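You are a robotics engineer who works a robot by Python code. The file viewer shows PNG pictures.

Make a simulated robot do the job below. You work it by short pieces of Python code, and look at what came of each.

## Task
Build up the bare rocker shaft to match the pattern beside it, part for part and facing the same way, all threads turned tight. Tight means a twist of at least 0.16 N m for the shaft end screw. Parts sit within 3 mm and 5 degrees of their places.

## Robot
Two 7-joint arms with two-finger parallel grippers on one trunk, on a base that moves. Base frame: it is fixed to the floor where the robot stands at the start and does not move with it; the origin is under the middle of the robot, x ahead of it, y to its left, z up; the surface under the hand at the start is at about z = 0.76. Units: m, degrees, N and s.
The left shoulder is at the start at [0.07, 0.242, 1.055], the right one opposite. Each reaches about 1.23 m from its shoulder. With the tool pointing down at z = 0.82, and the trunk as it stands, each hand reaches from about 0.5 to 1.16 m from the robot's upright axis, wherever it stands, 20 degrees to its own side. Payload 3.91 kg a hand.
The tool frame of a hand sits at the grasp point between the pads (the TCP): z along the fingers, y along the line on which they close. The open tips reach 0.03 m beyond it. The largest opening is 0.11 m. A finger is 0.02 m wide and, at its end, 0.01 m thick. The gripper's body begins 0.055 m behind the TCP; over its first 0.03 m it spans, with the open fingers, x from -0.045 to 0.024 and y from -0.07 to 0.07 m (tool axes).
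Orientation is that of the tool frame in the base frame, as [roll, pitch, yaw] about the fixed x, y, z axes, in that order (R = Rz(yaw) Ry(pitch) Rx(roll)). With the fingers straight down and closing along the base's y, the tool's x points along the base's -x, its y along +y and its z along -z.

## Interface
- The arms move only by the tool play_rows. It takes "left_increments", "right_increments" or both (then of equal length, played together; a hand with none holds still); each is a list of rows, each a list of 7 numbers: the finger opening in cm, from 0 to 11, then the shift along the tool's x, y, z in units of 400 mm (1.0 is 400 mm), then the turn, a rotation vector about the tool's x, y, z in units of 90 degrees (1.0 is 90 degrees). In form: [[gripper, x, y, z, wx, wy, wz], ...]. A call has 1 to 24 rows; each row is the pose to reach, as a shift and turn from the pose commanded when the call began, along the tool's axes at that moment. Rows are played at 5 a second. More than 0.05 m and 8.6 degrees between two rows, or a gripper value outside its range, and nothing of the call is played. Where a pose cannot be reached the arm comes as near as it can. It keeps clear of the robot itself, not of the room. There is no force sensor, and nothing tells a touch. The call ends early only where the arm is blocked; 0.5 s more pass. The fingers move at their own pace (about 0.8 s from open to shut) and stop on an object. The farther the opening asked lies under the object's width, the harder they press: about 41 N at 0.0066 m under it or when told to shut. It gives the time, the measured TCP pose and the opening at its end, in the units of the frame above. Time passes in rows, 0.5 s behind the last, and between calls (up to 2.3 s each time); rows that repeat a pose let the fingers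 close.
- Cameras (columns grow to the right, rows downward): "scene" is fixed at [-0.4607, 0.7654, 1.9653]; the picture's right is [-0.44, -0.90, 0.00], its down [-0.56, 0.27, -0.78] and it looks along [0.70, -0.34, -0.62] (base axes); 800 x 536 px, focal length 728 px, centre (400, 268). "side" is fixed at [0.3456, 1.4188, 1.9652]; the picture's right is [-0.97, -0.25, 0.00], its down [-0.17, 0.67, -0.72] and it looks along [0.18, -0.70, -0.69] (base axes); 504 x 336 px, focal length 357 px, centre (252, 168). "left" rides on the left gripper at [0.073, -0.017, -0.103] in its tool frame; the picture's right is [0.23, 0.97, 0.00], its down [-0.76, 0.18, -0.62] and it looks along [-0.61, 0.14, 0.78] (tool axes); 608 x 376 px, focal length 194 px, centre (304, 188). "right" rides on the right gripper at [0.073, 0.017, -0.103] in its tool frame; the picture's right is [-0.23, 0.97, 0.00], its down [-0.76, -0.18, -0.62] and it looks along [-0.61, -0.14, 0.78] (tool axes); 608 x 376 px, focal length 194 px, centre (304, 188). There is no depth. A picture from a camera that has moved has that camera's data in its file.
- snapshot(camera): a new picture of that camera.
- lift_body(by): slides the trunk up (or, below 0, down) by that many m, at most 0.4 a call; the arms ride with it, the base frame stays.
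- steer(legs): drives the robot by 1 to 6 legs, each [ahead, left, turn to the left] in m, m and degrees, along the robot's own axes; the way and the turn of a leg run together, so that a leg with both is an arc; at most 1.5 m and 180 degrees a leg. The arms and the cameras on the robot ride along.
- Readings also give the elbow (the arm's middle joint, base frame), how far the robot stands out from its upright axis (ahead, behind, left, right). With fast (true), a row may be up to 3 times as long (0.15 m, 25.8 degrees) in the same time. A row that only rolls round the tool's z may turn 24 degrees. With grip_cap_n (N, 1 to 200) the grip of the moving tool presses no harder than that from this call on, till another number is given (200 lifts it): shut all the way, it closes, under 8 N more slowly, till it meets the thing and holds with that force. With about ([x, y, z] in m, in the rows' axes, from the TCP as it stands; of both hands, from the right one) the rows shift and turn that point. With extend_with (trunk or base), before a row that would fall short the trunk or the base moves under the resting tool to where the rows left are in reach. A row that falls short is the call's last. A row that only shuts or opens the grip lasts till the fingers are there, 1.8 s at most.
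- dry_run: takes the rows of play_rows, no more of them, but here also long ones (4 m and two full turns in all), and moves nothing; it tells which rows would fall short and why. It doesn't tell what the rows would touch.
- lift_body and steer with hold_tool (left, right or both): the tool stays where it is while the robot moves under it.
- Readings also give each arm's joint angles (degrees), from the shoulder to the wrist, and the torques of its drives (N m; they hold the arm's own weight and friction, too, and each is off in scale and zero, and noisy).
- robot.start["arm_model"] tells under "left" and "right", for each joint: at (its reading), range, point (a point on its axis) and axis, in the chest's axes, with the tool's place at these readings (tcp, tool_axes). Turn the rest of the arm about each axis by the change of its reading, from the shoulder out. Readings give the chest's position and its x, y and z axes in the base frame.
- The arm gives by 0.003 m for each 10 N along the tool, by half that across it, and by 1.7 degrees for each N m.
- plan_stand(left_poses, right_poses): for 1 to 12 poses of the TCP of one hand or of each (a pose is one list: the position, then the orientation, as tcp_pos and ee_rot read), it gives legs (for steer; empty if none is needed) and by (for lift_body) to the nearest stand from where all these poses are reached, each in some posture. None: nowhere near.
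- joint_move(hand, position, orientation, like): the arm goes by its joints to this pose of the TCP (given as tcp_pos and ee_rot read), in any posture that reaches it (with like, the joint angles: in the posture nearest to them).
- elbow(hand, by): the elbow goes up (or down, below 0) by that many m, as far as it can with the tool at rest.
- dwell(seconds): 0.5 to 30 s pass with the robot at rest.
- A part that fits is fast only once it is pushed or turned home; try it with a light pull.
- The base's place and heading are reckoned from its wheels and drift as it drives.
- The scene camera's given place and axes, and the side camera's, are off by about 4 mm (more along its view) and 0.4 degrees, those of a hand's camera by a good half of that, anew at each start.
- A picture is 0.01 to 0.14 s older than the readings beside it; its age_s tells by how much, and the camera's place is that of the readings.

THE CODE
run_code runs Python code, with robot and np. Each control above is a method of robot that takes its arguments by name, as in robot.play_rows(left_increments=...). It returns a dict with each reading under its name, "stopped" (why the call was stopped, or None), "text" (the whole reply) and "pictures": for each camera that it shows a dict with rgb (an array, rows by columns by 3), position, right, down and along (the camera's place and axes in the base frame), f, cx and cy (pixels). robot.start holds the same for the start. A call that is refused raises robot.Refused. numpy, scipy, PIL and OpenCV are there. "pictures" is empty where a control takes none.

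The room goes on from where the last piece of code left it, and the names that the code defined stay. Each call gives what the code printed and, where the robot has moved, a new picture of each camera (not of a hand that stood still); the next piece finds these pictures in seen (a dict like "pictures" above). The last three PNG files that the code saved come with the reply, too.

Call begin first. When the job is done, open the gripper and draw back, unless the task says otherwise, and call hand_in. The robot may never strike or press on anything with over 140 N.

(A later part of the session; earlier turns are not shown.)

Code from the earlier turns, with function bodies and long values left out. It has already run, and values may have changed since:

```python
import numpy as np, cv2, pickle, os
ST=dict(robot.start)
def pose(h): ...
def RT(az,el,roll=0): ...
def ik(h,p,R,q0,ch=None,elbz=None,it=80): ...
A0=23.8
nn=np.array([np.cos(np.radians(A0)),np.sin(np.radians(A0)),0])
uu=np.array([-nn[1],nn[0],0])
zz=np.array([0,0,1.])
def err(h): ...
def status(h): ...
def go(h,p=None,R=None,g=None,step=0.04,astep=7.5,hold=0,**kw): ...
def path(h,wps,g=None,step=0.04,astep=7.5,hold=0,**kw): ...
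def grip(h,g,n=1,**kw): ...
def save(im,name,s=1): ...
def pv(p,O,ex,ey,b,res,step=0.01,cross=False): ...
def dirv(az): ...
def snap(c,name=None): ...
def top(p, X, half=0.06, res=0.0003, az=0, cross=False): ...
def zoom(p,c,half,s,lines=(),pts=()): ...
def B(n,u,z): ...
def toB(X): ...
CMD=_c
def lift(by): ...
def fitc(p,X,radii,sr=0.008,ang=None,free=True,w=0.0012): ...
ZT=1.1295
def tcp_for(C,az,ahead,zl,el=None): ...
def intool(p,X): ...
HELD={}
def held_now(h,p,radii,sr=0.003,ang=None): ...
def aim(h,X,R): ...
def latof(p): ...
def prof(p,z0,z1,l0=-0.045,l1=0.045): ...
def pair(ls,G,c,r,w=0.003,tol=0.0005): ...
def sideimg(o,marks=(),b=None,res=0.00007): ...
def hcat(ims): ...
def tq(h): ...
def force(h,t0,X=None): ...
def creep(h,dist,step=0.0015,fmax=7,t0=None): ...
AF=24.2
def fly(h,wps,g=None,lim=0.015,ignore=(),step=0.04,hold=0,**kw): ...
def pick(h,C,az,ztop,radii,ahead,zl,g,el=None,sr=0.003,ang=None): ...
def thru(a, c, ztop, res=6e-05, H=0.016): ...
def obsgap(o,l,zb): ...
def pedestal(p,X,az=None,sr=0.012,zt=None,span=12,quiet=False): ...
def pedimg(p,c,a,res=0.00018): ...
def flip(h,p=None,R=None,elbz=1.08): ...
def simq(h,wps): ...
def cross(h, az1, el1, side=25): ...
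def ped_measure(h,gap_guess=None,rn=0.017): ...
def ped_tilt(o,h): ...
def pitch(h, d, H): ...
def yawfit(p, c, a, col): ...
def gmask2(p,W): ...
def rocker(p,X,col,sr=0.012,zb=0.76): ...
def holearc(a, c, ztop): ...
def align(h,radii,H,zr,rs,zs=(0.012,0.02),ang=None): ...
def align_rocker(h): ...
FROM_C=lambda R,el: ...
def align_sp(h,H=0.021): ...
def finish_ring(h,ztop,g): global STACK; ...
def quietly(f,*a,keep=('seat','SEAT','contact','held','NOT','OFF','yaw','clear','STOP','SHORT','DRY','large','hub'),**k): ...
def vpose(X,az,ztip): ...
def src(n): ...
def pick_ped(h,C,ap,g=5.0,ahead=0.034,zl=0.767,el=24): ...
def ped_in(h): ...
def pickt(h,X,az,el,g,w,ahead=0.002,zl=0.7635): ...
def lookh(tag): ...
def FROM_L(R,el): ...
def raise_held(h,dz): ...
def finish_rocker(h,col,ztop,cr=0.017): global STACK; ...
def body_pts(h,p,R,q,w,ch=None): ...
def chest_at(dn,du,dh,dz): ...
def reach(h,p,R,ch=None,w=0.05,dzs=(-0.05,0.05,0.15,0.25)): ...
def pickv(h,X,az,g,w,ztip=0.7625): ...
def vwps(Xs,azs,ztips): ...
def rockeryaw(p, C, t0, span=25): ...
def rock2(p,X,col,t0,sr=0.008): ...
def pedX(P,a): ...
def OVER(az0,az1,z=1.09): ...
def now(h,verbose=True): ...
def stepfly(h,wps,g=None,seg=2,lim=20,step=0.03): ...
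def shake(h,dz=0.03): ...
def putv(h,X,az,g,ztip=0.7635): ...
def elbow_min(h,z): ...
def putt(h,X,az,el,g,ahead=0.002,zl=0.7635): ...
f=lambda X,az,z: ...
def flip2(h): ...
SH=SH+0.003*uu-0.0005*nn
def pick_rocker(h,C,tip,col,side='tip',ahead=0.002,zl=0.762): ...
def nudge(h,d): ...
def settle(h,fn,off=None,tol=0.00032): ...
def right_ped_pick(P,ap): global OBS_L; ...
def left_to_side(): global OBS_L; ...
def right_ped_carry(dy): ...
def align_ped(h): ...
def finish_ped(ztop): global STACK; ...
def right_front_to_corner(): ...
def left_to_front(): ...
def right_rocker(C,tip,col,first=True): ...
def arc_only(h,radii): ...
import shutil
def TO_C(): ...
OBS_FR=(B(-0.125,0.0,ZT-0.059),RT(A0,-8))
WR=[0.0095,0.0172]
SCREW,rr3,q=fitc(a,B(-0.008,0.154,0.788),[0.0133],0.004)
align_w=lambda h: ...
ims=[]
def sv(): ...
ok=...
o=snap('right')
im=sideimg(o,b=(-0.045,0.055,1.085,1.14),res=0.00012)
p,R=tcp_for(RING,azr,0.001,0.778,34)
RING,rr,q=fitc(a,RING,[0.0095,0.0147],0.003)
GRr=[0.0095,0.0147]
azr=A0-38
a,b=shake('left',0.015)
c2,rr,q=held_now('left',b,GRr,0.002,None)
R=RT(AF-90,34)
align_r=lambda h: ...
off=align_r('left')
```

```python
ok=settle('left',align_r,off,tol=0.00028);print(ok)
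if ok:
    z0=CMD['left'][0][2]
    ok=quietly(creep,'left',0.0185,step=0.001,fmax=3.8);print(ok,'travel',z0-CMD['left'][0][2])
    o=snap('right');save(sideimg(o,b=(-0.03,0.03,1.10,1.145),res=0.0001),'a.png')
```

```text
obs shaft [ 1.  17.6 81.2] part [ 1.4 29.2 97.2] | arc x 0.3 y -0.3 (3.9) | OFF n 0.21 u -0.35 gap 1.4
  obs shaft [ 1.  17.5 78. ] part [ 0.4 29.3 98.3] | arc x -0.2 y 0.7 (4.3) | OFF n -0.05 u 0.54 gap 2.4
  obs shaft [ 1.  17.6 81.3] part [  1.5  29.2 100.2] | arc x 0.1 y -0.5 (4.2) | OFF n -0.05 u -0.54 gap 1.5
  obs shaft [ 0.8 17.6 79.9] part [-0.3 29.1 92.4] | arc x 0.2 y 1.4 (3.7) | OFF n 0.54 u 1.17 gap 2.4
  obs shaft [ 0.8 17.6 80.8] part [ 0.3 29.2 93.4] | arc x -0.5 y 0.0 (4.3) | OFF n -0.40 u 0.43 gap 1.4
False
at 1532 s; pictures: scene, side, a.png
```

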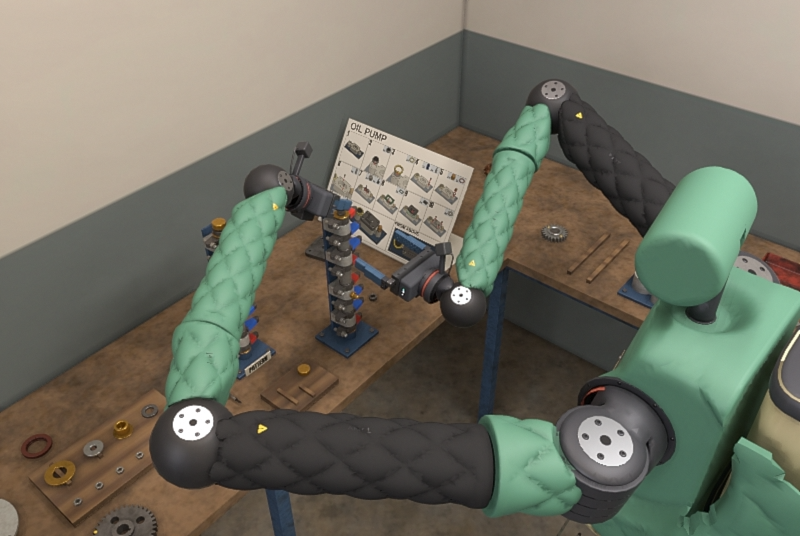

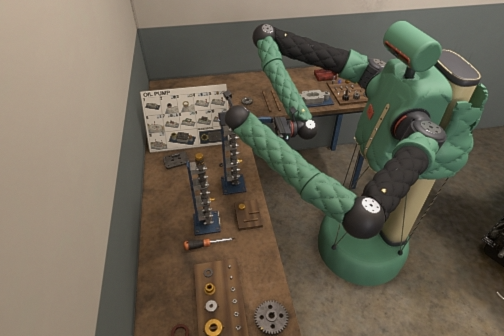

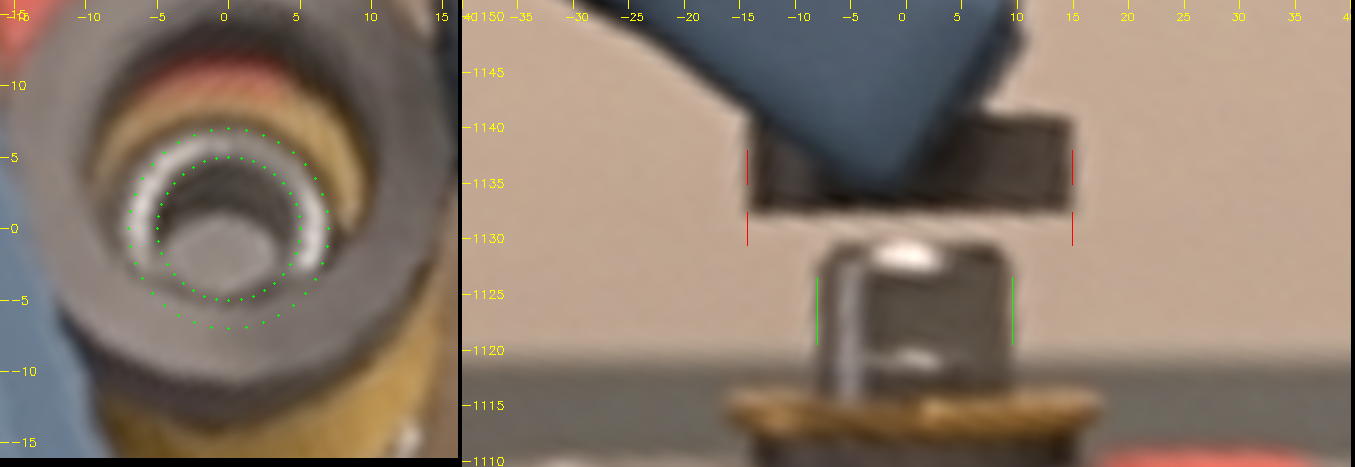

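```python
code='''
def settle3(h,fn,off,tol=0.00036,n=8,gain=0.45):
    for i in range(n):
        if np.linalg.norm(off)<tol: return True
        if np.linalg.norm(off)>0.003: raise RuntimeError('large offset')
        go(h,CMD[h][0]-(gain if np.linalg.norm(off)<0.001 else 0.8)*off,hold=2,quiet=True)
        off=fn(h)
    return np.linalg.norm(off)<tol
'''
open('lib42.py','w').write(code);exec(code)
ok=settle3('left',align_r,-0.0004*nn+0.00043*uu);print(ok)
if ok:
    z0=CMD['left'][0][2]
    ok=quietly(creep,'left',0.019,step=0.001,fmax=3.8);print(ok,'travel',z0-CMD['left'][0][2])
    o=snap('right');save(sideimg(o,b=(-0.03,0.03,1.10,1.145),res=0.0001),'a.png')
```

```text
obs shaft [ 1.  17.5 84.8] part [  0.6  29.2 100.6] | arc x -0.5 y -0.1 (4.1) | OFF n -0.41 u 0.38 gap 1.4
  obs shaft [ 1.  17.6 74.6] part [ 0.6 29.1 86.7] | arc x -0.5 y -0.1 (4.0) | OFF n -0.41 u 0.38 gap 1.4
  obs shaft [ 1.  17.5 79.9] part [ 0.6 29.2 94.2] | arc x -0.6 y -0.1 (4.2) | OFF n -0.52 u 0.36 gap 1.4
  obs shaft [ 1.  17.6 76. ] part [ 0.8 29.2 74.7] | arc x 0.8 y -0.2 (3.8) | OFF n 0.89 u 0.20 gap 1.4
  obs shaft [ 1.  17.5 80.8] part [  1.8  29.1 103.7] | arc x -0.1 y -0.4 (4.3) | OFF n -0.34 u -0.83 gap 2.3
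  obs shaft [ 1.  17.5 79.9] part [ 1.4 29.3 92.4] | arc x 0.5 y -0.3 (4.2) | OFF n 0.41 u -0.39 gap 1.5
  obs shaft [ 1.  17.6 86.6] part [  0.5  29.2 105.8] | arc x -0.5 y 0.2 (3.8) | OFF n -0.37 u 0.51 gap 1.4
  obs shaft [ 1.  17.4 80.8] part [  1.6  29.1 101.2] | arc x 0.1 y -0.6 (4.0) | OFF n -0.10 u -0.67 gap 1.4
False
at 1538 s; pictures: scene, side, a.png
```

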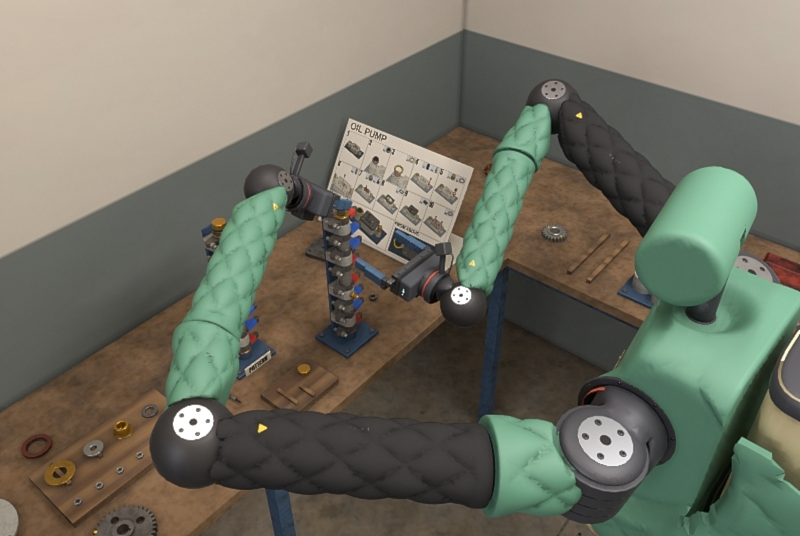

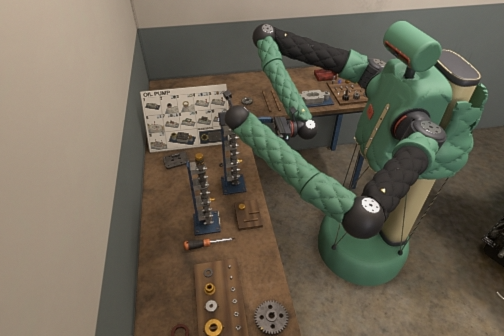

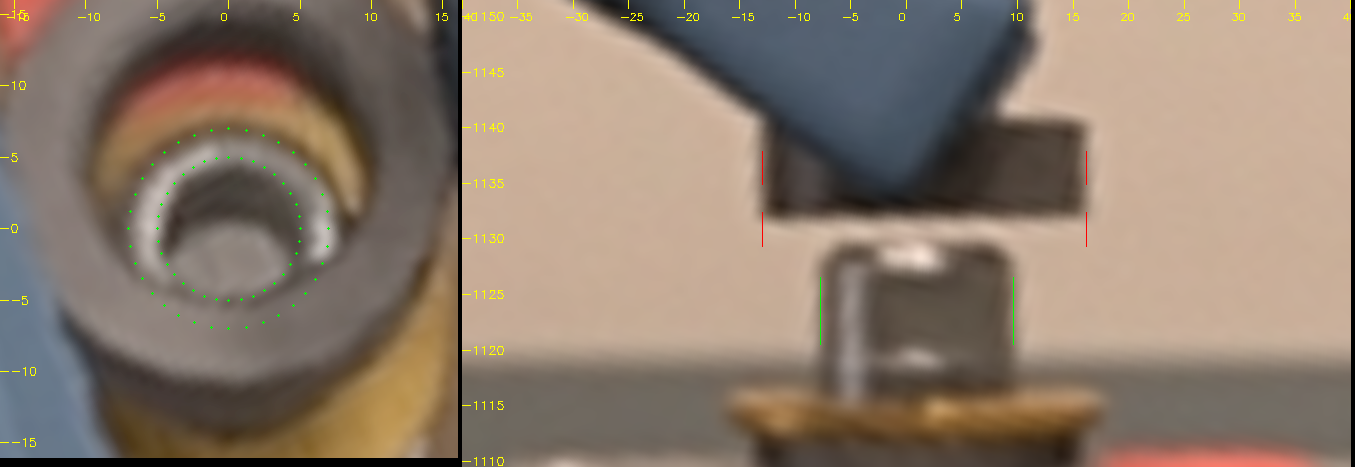

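```python
go('left',CMD['left'][0]+0.00015*uu,quiet=True)
z0=CMD['left'][0][2]
ok=creep('left',0.019,step=0.001,fmax=3.8);print(ok,'travel',z0-CMD['left'][0][2])
o=snap('right');save(sideimg(o,b=(-0.03,0.03,1.10,1.145),res=0.0001),'a.png')
```

```text
z 1.1564 F n,u,z [ 0.2 -2.1 -0. ] err [ 0.6 -0.6 -0. ]
 z 1.1554 F n,u,z [ 1.  -1.5  0.2] err [ 0.9 -0.4 -0.2]
 z 1.1544 F n,u,z [ 0.4 -2.  -0.1] err [ 0.3 -0.2 -0.8]
 z 1.1534 F n,u,z [ 0.3 -1.4  0. ] err [ 0.3 -0.2  0.3]
 z 1.1524 F n,u,z [ 0.4 -1.9  0.3] err [-0.4 -1.6 -0. ]
 z 1.1514 F n,u,z [-0.1 -0.7  1.3] err [-0.4 -0.  -1. ]
 z 1.1504 F n,u,z [ 1.5 -1.8  0.5] err [ 0.2  0.1 -0.3]
 z 1.1494 F n,u,z [ 0.4 -2.3 -0.3] err [0.7 0.8 0.2]
 z 1.1484 F n,u,z [ 0.3 -2.7 -0.7] err [-0.1  0.5 -0.2]
 z 1.1474 F n,u,z [ 0.8 -1.7 -0. ] err [ 0.  -0.  -0.5]
 z 1.1464 F n,u,z [ 0.6 -1.3  0.2] err [ 0.2  0.1 -0.8]
 z 1.1454 F n,u,z [ 0.8 -1.6  0.3] err [ 0.2 -0.3 -0.2]
 z 1.1444 F n,u,z [ 1.5 -0.2  1.2] err [-0.6  0.   0.9]
 z 1.1434 F n,u,z [ 0.4 -1.5  1.9] err [-0.5  0.   1.4]
 z 1.1424 F n,u,z [ 1.8 -2.1  4.3] err [-0.4  0.1  1.4]
contact
False travel 0.014999999999998348
at 1545 s; pictures: scene, left, side, a.png
```

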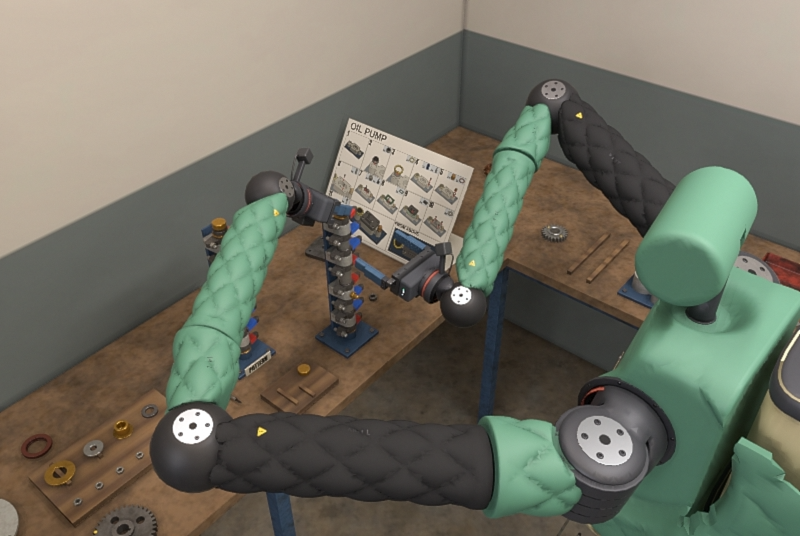

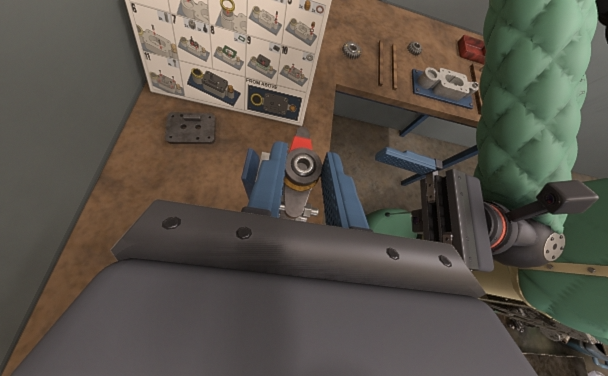

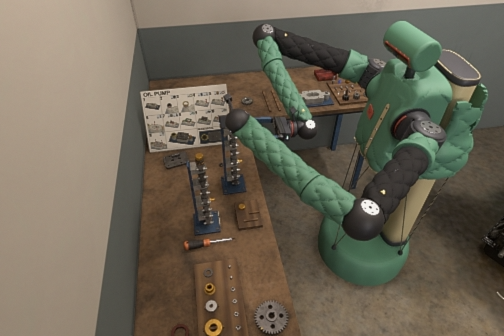

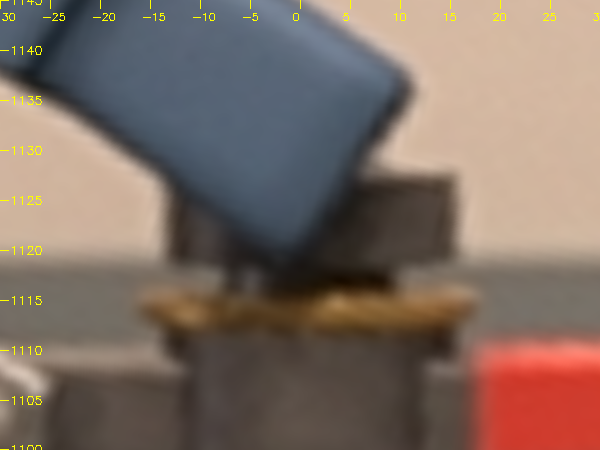

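```python
go('left',CMD['left'][0]+0.003*zz+0.0002*uu,hold=1,quiet=True)
x,y=arc_only('left',GRr)
a=snap('left');c,rr,q=held_now('left',a,GRr,0.002,None);im=thru(a,c,ZT,0.00007)
v,la=latof(a)
go('left',CMD['left'][0]+0.7*x*la,quiet=True)
z0=CMD['left'][0][2]
ok=creep('left',0.007,step=0.001,fmax=3.8);print(ok,'travel',z0-CMD['left'][0][2])
o=snap('right');save(hcat([im,sideimg(o,b=(-0.03,0.03,1.10,1.145),res=0.0001)]),'a.png')
```

```text
arc x -0.4 y -0.2 (6.1)
 z 1.1444 F n,u,z [ 0.9 -2.3  0.8] err [-0.1 -1.   0.8]
 z 1.1434 F n,u,z [ 1.3 -2.   1.7] err [-0.1 -1.   1.4]
 z 1.1424 F n,u,z [-1.  -1.7 -0.8] err [ 1.2 -1.4 -0.3]
 z 1.1414 F n,u,z [-0.8 -1.1  1.4] err [ 1.2 -1.4  0.6]
 z 1.1404 F n,u,z [-0.9  0.7  4.3] err [ 0.2 -1.2  1. ]
contact
False travel 0.004999999999999449
at 1548 s; pictures: scene, side, a.png
```

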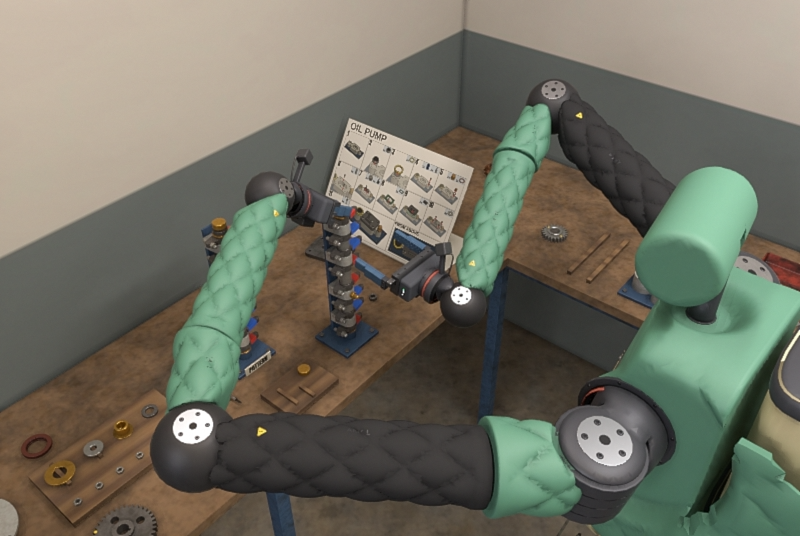

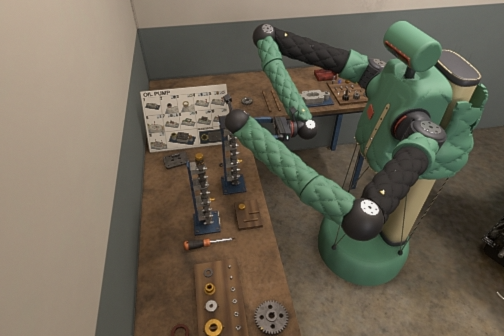

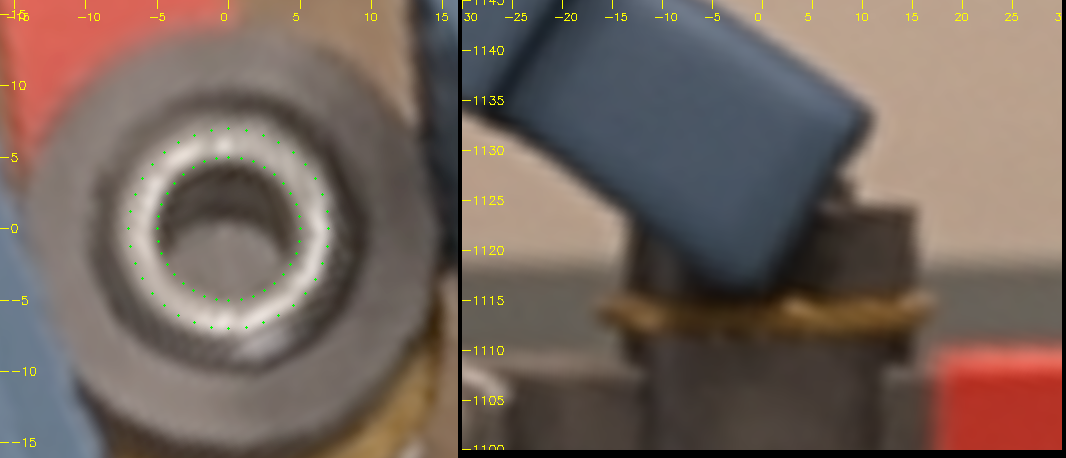

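```python
go('left',CMD['left'][0]+0.001*zz,quiet=True)
grip('left',3.7,3,quiet=True);STACK=1.1245
p,R=CMD['left'];path('left',[(p+0.022*zz,R),(p+0.05*zz+0.05*uu,R)],step=0.01,quiet=True)
o=snap('right');save(sideimg(o,b=(-0.045,0.055,1.075,1.15),res=0.0001),'a.png')
for dz in(0,0.15,0.25):
    ch=chest_at(0,0,0,dz)
    for az in(-120,0,120):
        print(dz,az,[(o_[0],o_[1],o_[3],o_[4],o_[5]) for o_ in reach('left',*vpose(SH,az,1.134),ch,dzs=(0.05,))])
    print(' pick',[(o_[0],o_[1],o_[3],o_[4],o_[5]) for o_ in reach('left',*vpose(SCREW,0,0.779),ch,dzs=(-0.05,))])
    q,e,el=ik('right',*OBS_FR,ST['right_joint angles'],ch,elbz=1.2+dz*0.5);print(' obs',np.round(q),round(e,4),el)
```

```text
0 -120 [(9, 'stack', 3, [94, 28, -69, 93, -85, 112, -74], np.float64(1.16))]
0 0 [(9, 'stack', 3, [94, 28, -69, 93, -85, 112, 46], np.float64(1.16))]
0 120 [(9, 'stack', 3, [94, 28, -69, 93, -85, 112, 166], np.float64(1.16))]
 pick [(0, 'pattern', 32, [83, 46, -93, 104, -97, 83, 36], np.float64(1.06))]
 obs [ 102.   23. -109.  133.   -5. -108.  -74.] 0.0 [ 0.6907 -0.1786  1.2   ]
0.15 -120 [(9, 'stack', 20, [96, 32, -88, 99, -84, 95, -75], np.float64(1.31))]
0.15 0 [(9, 'stack', 20, [96, 32, -88, 99, -84, 95, 45], np.float64(1.31))]
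0.15 120 [(9, 'stack', 7, [96, 32, -88, 99, -84, 95, 165], np.float64(1.31))]
 pick [(0, 'pattern', 35, [85, 42, -112, 98, -98, 66, 37], np.float64(1.21))]
 obs [  94.   18. -122.  127.  -15. -111.  -65.] 0.0 [ 0.6948 -0.1359  1.275 ]
0.25 -120 [(9, 'stack', 32, [97, 32, -99, 100, -85, 83, -75], np.float64(1.41))]
0.25 0 [(9, 'stack', 32, [97, 32, -99, 100, -85, 83, 45], np.float64(1.41))]
0.25 120 [(9, 'stack', 7, [97, 32, -99, 100, -85, 83, 165], np.float64(1.41))]
 pick [(0, 'pattern', 21, [87, 35, -126, 91, -95, 52, 38], np.float64(1.31))]
 obs [  89.   14. -130.  121.  -19. -113.  -58.] 0.0 [ 0.6888 -0.1019  1.325 ]
at 1552 s; pictures: scene, left, side, a.png
```

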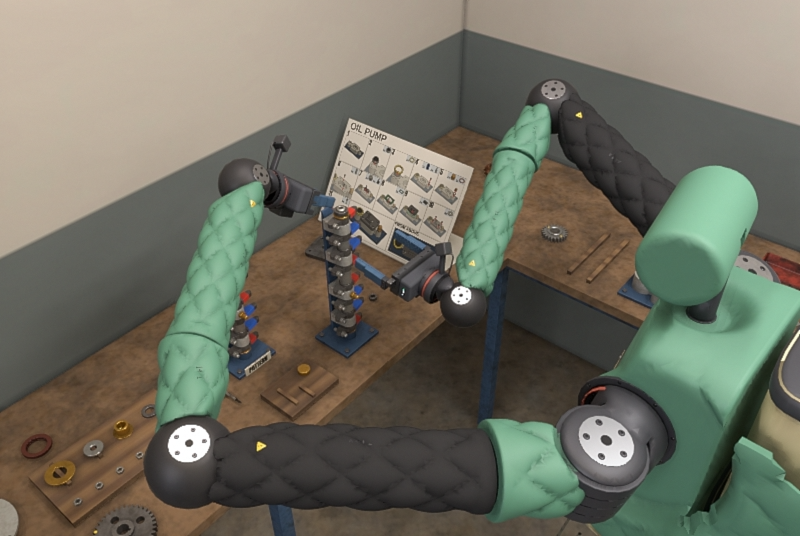

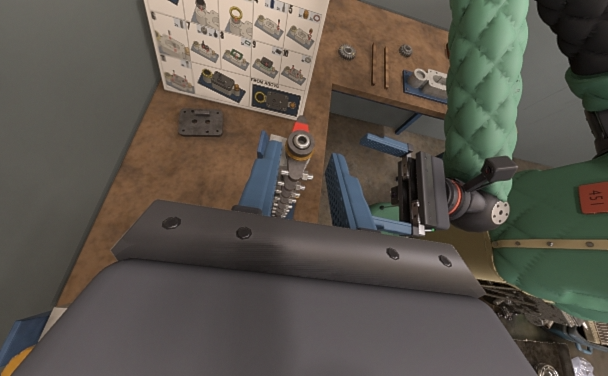

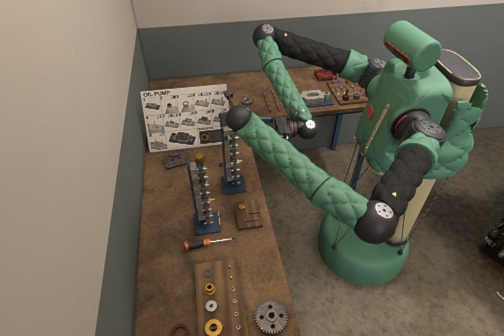

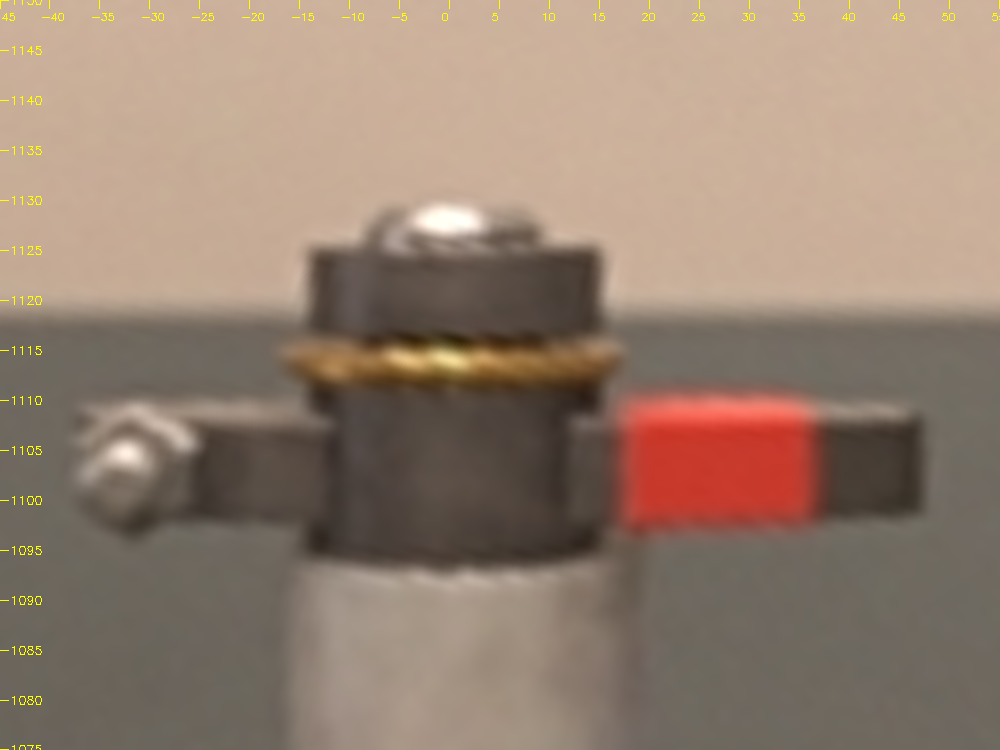

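```python
fly('left',[(B(-0.03,0.18,1.20),RT(A0-90,45))],quiet=True)
lift(0.15);CMD['left']=pose('left');CMD['right']=pose('right')
azo=A0+18;OBS_S=(np.r_[(SH-0.115*dirv(azo))[:2],ZT-0.057],RT(azo,-8))
fly('right',[(OBS_S[0]+0.12*zz-0.02*dirv(azo),OBS_S[1]),OBS_S],hold=1);now('right')
fly('left',[vpose(B(-0.05,0.22,0),-80,1.15),vpose(B(-0.04,0.20,0),-141,0.95),vpose(SCREW,-141,0.83)],g=4.2,hold=1);now('left')
a=snap('left');SCREW,rr,q=fitc(a,SCREW,[0.0133],0.004);print(SCREW,rr,q)
save(top(a,SCREW,half=0.02,res=0.00006,az=A0),'a.png')
```

```text
clear {} of 3 margin 42
lift None [0.0085, 0.0094, 1.2573]
left pos [0.603  0.4889 1.3486] err mm [ 1.3  0.8 -1.4] deg [-0.3  0.3  0.2] w 0.0364 q [107.  59. -87. 103. -47.  71. -42.] elb [0.09 0.78 1.35]
right pos [0.5866 0.2864 1.2197] err mm [-0.8  1.4 -0.8] deg [0.1 0.1 0. ] w 0.11 q [ 108.   21. -115.  134.   -0. -109.  -66.] elb [ 0.67 -0.17  1.41]
  clear {'stack': (38, 'finger', 6)} of 7 margin 7
right pos [0.6151 0.2573 1.0729] err mm [-1.  -1.5  0.4] deg [-0.  -0.2 -0.2] w 0.11 q [  98.   30. -127.  131.  -28.  -89.  -61.] elb [ 0.69 -0.24  1.3 ]
  now {'stack': (40, 'finger')} elb [-0.24 -0.52  1.3 ]
  clear {'stack': (39, 'body', 19), 'pattern': (56, 'fore', 19)} of 20 margin 26
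left pos [0.6337 0.474  0.8616] err mm [2.1 0.2 1.6] deg [ 0.1 -0.4 -0.4] w 0.0417 q [  88.   44. -110.  102.  -97.   69. -103.] elb [0.23 0.73 1.24]
  now {'shaft': (69, 'body'), 'stack': (38, 'body'), 'pattern': (55, 'fore')} elb [-0.27  0.55  1.24]
[0.6317 0.4729 0.788 ] [0.0134] 0.8082191780821918
at 1562 s; pictures: scene, right, left, side, a.png
```

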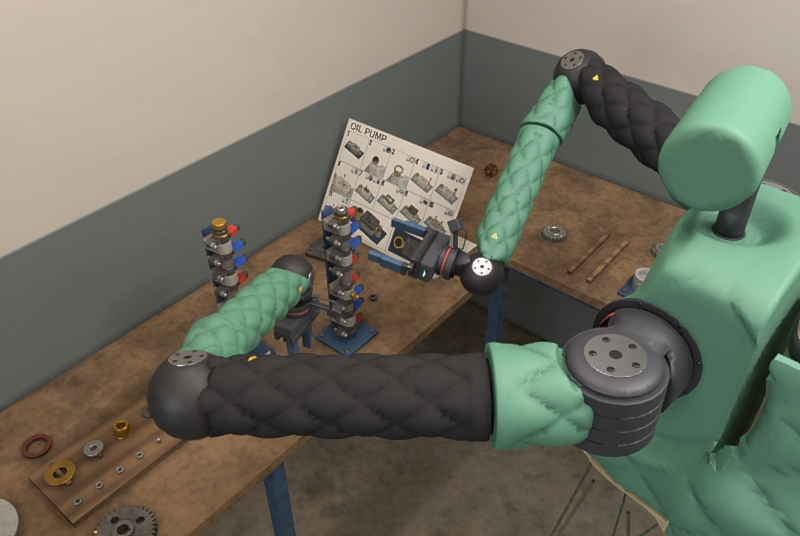

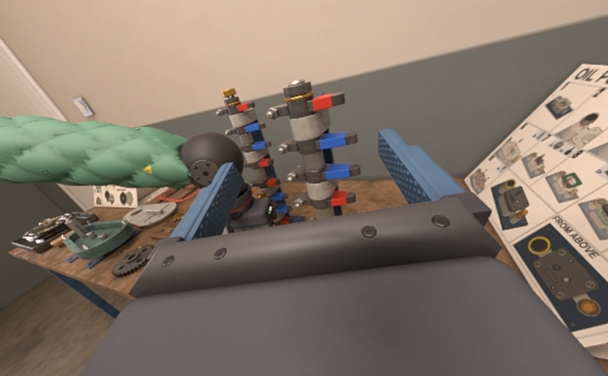

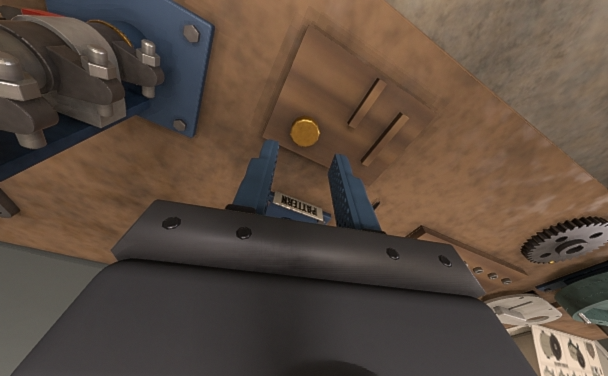

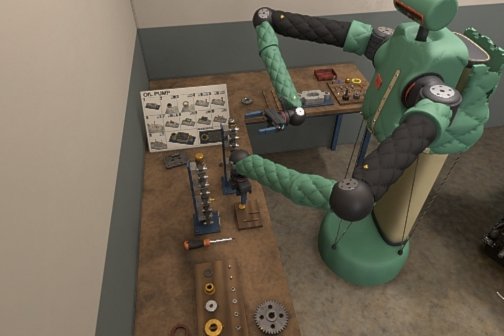

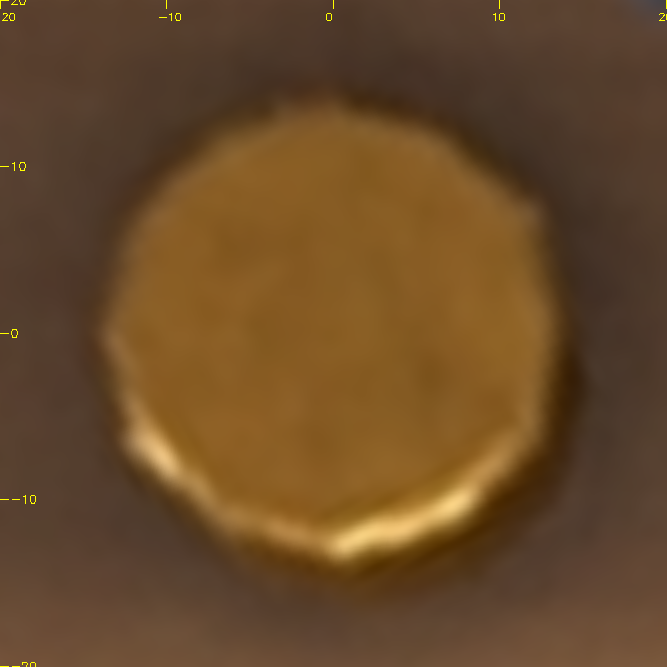

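```python
azs=A0-165+0.5
p,R=vpose(SCREW,azs,0.778)
go('left',p+0.015*zz,R,step=0.01,hold=2,quiet=True);a=snap('left');c,rr,q=fitc(a,SCREW,[0.0133],0.003);print(c,rr,intool(a,c))
e=intool(a,c);go('left',CMD['left'][0]+R@np.array([e[0],e[1],0])*0.7-0.015*zz,step=0.004,hold=2);a=snap('left');c,rr,q=fitc(a,SCREW,[0.0133],0.003);print(c,rr,intool(a,c))
grip('left',2.2,4,grip_cap_n=6,quiet=True);w0=ST['left_grip_width'];grip('left',0,5,grip_cap_n=200,quiet=True);w1=ST['left_grip_width'];print(w0,w1)
b=snap('left');c,rr,q=fitc(b,SCREW,[0.0133],0.003);HELD['left']=intool(b,c);print(HELD['left'])
t0=tq('left')
for dz in(0.002,0.003,0.004,0.006):
    go('left',CMD['left'][0]+dz*zz,step=0.002,quiet=True);print(np.round(force('left',t0),1),ST['left_grip_width'],np.round(err('left')[0],1))
go('left',CMD['left'][0]+0.015*zz,step=0.005,quiet=True)
d=snap('left');c,rr,q=held_now('left',d,[0.0133],0.002,None);print(intool(d,c),rr)
save(hcat([zoom(x,(304,170),45,5) for x in(a,b,d)]),'a.png')
```

```text
[0.6308 0.4726 0.788 ] [0.0133] [0.0025 0.0008 0.0351]
left pos [0.6332 0.4732 0.8092] err mm [3.2 1.  1.2] deg [-0.  -0.1 -0.1] w 0.0417 q [  85.   42. -111.  100.  -99.   67. -102.] elb [0.24 0.72 1.21]
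[0.6326 0.4733 0.788 ] [0.0134] [0.0004 0.0005 0.0212]
0.027 0.0257
[ 0.001  -0.0001  0.0209]
[ 0.6 -0.2 -4.3] 0.0257 [ 2.9  0.5 -0.6]
[ 2.3  0.3 -5.3] 0.0257 [2.5 0.3 0.6]
[ 1.  -1.9 -4.3] 0.0257 [2.5 0.3 1.1]
[ 0.4 -2.8 -3.6] 0.0257 [2.5 0.6 0.7]
[0.001  0.     0.0209] [0.0131]
at 1572 s; pictures: scene, left, side, a.png
```

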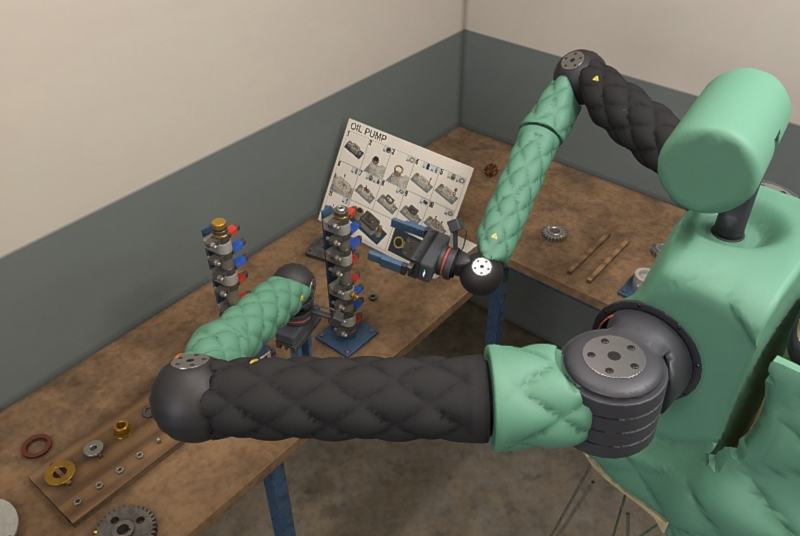

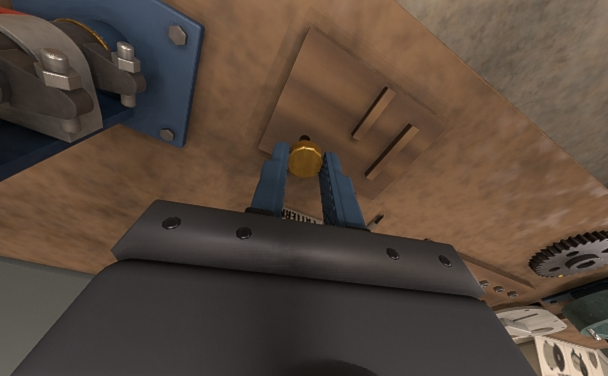

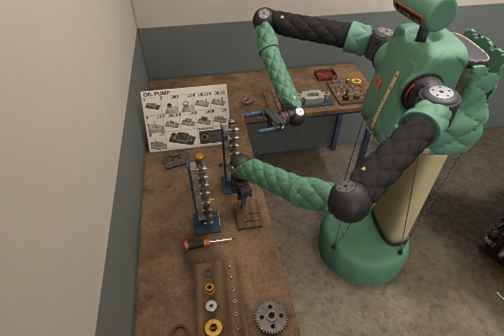

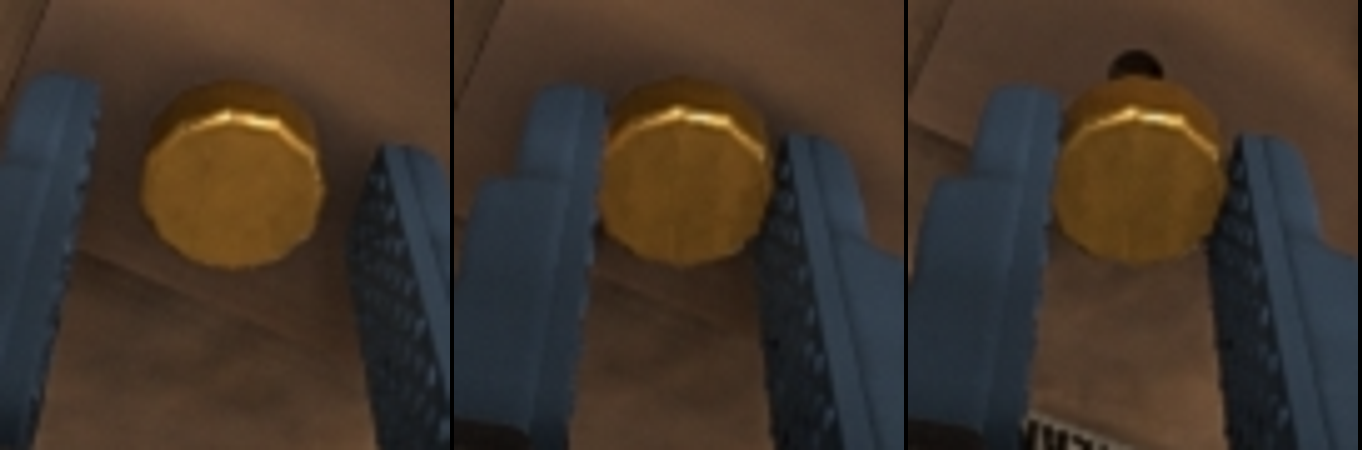

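```python
a,b=shake('left',0.012)
fly('left',[vpose(B(-0.01,0.17,0),azs,0.95),vpose(B(-0.02,0.16,0),azs,1.17),vpose(B(0,0.05,0),azs,1.17),vpose(SH,azs,1.16)],step=0.03,hold=1);now('left')
assert ST['left_grip_width']>0.025
ims=[]
for az in(azo-180,azo-90,azo,azo+70):
    go('left',*vpose(SH,az,1.15),hold=2,quiet=True);status('left')
    o=snap('right');ims.append(sideimg(o,b=(-0.025,0.025,1.11,1.17),res=0.00012))
save(hcat(ims),'a.png')
```

```text
shake widths 0.0257 0.0257
  clear {'shaft': (32, 'finger', 18), 'stack': (35, 'finger', 18), 'pattern': (58, 'fore', 3)} of 19 margin 25
left pos [0.7019 0.3346 1.1903] err mm [ 0.1 -0.9  0.3] deg [ 0.4 -0.3 -0.2] w 0.0257 q [108.  32. -98. 100. -76.  88. -96.] elb [0.31 0.66 1.39]
  now {'shaft': (32, 'finger'), 'stack': (35, 'finger')} elb [-0.23  0.45  1.39]
left pos [0.7006 0.3353 1.1813] err mm [-1.2 -0.2  1.3] deg [ 0.3 -0.4 -0.2] w 0.0257 q [107.  32. -99. 100. -77.  88. -93.] elb [0.31 0.66 1.39]
left pos [0.7008 0.3351 1.1818] err mm [-1.  -0.4  1.8] deg [ 0.1 -0.1 -0.2] w 0.0257 q [ 112.   31. -106.  100.  -73.   83.   -5.] elb [0.3  0.65 1.43]
left pos [0.7015 0.3366 1.1815] err mm [-0.3  1.1  1.5] deg [ 0.1 -0.  -0.1] w 0.0257 q [ 119.   28. -115.  100.  -67.   76.   83.] elb [0.3  0.62 1.48]
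left pos [0.7017 0.3354 1.1814] err mm [-0.1 -0.1  1.4] deg [ 0.3 -0.1 -0. ] w 0.0257 q [ 126.   25. -125.  100.  -60.   70.  149.] elb [0.29 0.59 1.53]
at 1589 s; pictures: scene, left, side, a.png
```

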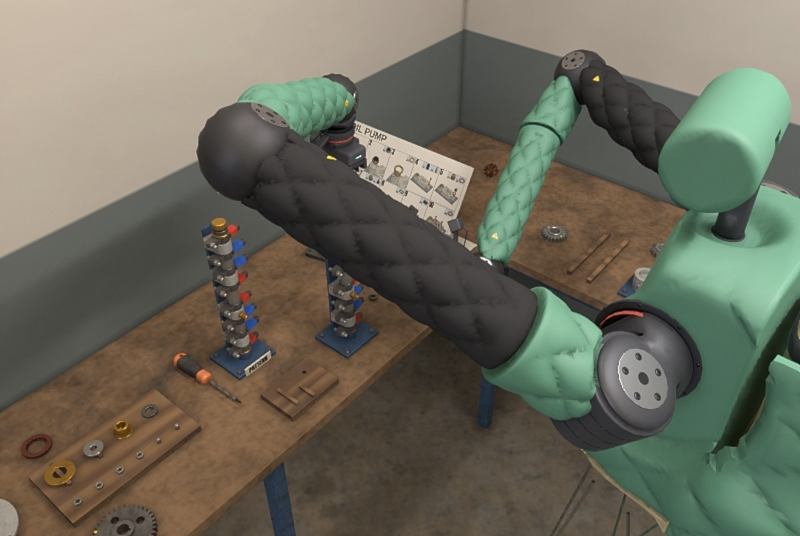

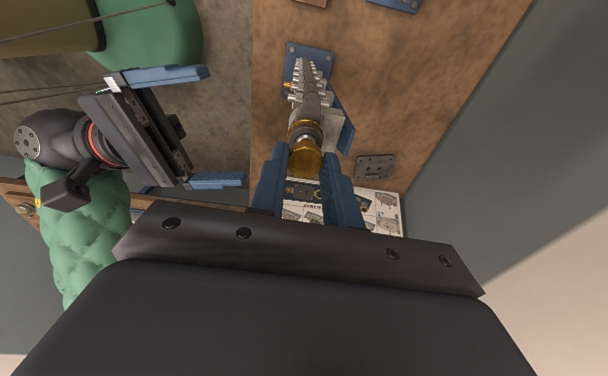

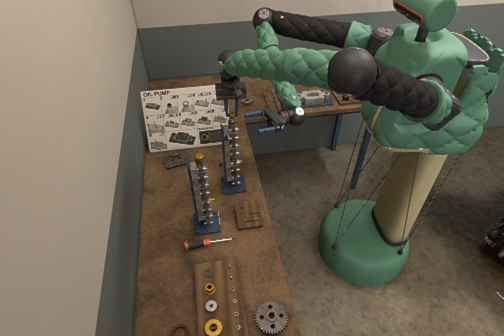

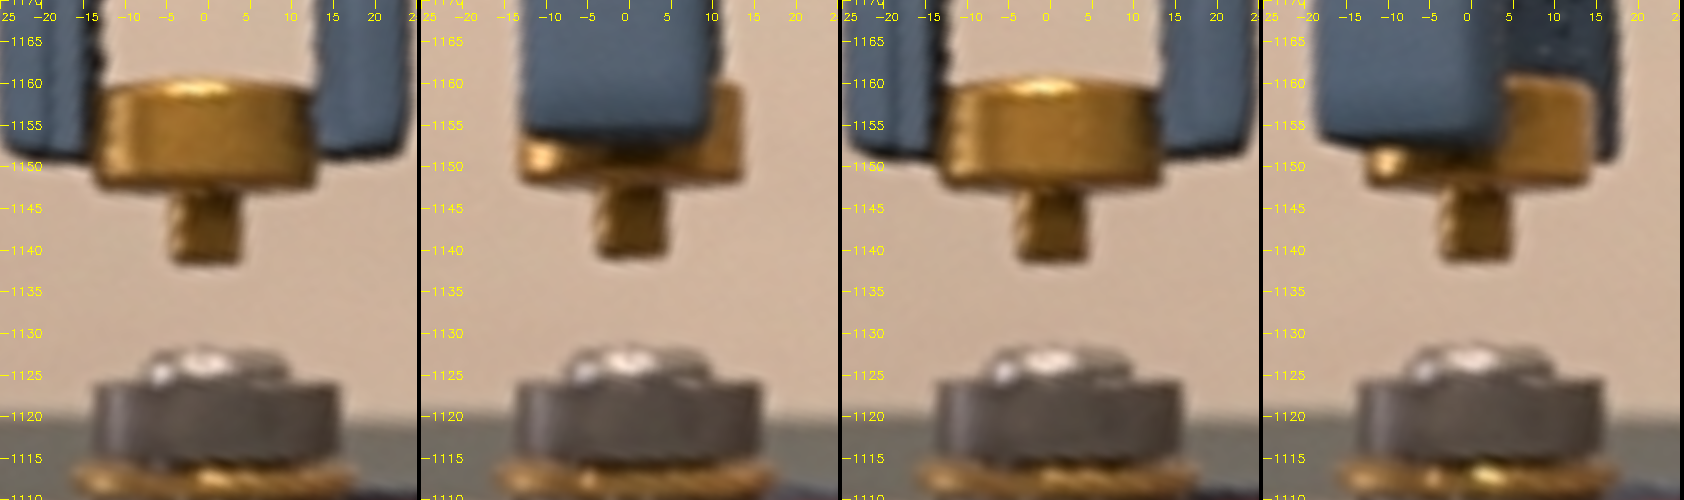

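```python
azs=azo+72
go('left',*vpose(SH,azs,1.165),hold=2,quiet=True)
a=snap('left');v,la=latof(a)
hc,rr,q=held_now('left',a,[0.0133],0.002,None);print('head',toB(hc),rr,q)
ho,rr,q=fitc(a,np.r_[SH[:2],ZT],[0.005],0.003);print('hole',toB(ho),rr,q)
ri,rr,q=fitc(a,np.r_[SH[:2],1.125],[0.0147],0.003);print('ring',toB(ri),rr,q)
print('lat',la@nn,la@uu,'head-hole',(hc-ho)@la,'ring-hole',(ri-ho)@la)
im=pv(a,np.array([hc[0],hc[1],ZT]),la,v,(-0.025,0.025,-0.025,0.035),0.0001,step=0.005,cross=True)
save(hcat([zoom(a,(304,150),45,6),im]),'a.png')
```

```text
head [-0.0005  0.      1.1745] [0.0132] 0.6438356164383562
hole [ 0.0003 -0.      1.1295] [0.0045] 0.9041095890410958
ring [0.0006 0.0002 1.125 ] [0.0148] 0.589041095890411
lat -0.9693753329145743 -0.2455839244265759 head-hole 0.0007855941782093177 ring-hole -0.0003285676442930289
at 1590 s; pictures: scene, left, side, a.png
```

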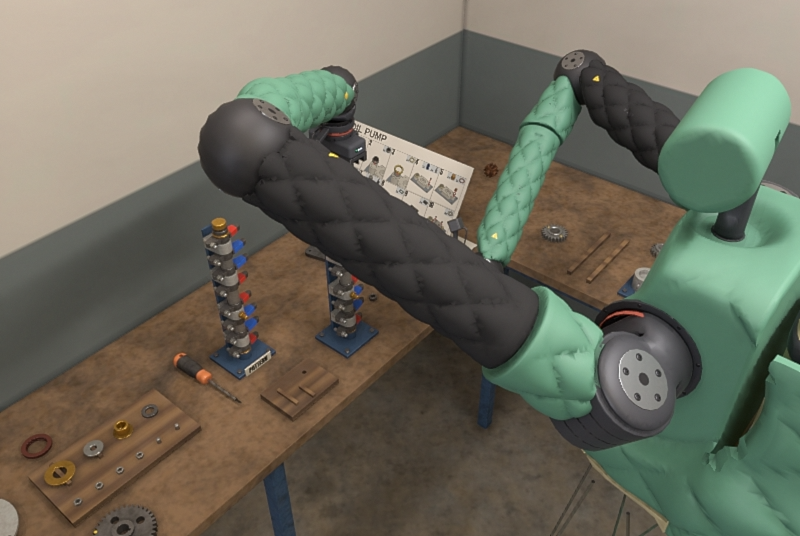

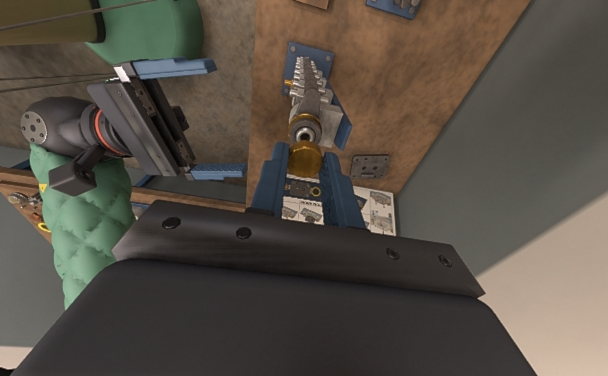

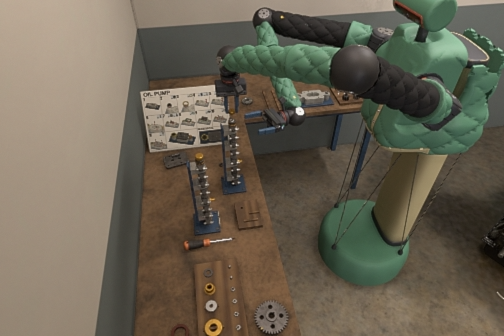

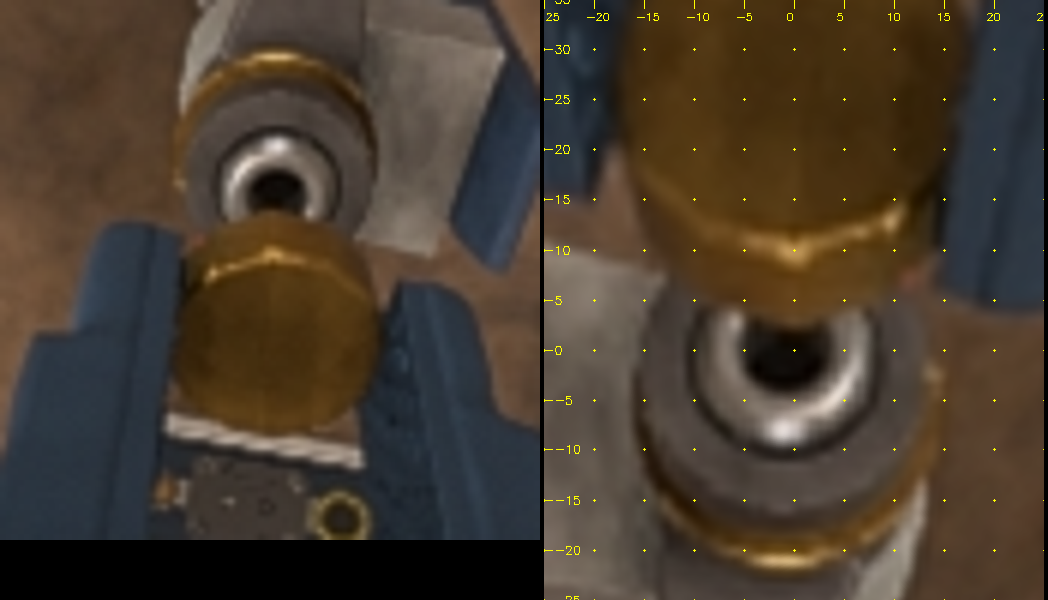

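```python
code='''
def align_screw(h='left',show=True):
    a=snap(h);o=snap('right');v,la=latof(a);lo=latof(o)[1];va=np.degrees(np.arctan2(v[1],v[0]))
    hc,rr,q=held_now(h,a,[0.0133],0.002,None);zb=hc[2]-0.021
    ri,rr,q=fitc(a,np.r_[SH[:2],1.125],[0.0148],0.003,ang=va+180+np.arange(-75,76,5),free=False)
    x=(hc-ri)@la-0.00033
    ls,G=prof(o,1.1165,1.1225);ro=pair(ls,G,0.0,0.0147,0.004,0.0004)
    ls,G=prof(o,1.1248,1.126);so=pair(ls,G,ro[0],0.0086,0.001,0.0005)
    ls,G=prof(o,max(zb+0.001,1.130),zb+0.006);po=pair(ls,G,so[0],0.0043,0.003,0.0005)
    off=np.r_[np.linalg.solve(np.array([la[:2],lo[:2]]),[x,po[0]-so[0]]),0]
    print('  ring',np.round(np.array(ro)*[1000,1000,1],1),'shaft',np.round(np.array(so)*[1000,1000,1],1),'shank',np.round(np.array(po)*[1000,1000,1],1),'x %.2f q %.2f | OFF n %.2f u %.2f gap %.1f'%(x*1000,q,off@nn*1000,off@uu*1000,(zb-ZT)*1000))
    if show: save(hcat([pv(a,np.array([hc[0],hc[1],1.125]),la,v,(-0.022,0.022,-0.022,0.022),0.0001,step=0.005,cross=True),sideimg(o,b=(-0.025,0.025,1.112,1.156),res=0.0001)]),'a.png')
    return off
'''
open('lib43.py','w').write(code);exec(code)
go('left',vpose(SH+0.0008*nn-0.0004*uu,azs,1.1425)[0],step=0.005,hold=2,quiet=True)
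off=align_screw()
```

```text
ring [ 1.1 29.9 34.3] shaft [ 1.8 16.3 44.7] shank [ 0.7  8.9 60.8] x 0.89 q 0.62 | OFF n -1.10 u 0.76 gap 1.5
at 1591 s; pictures: scene, left, side, a.png
```

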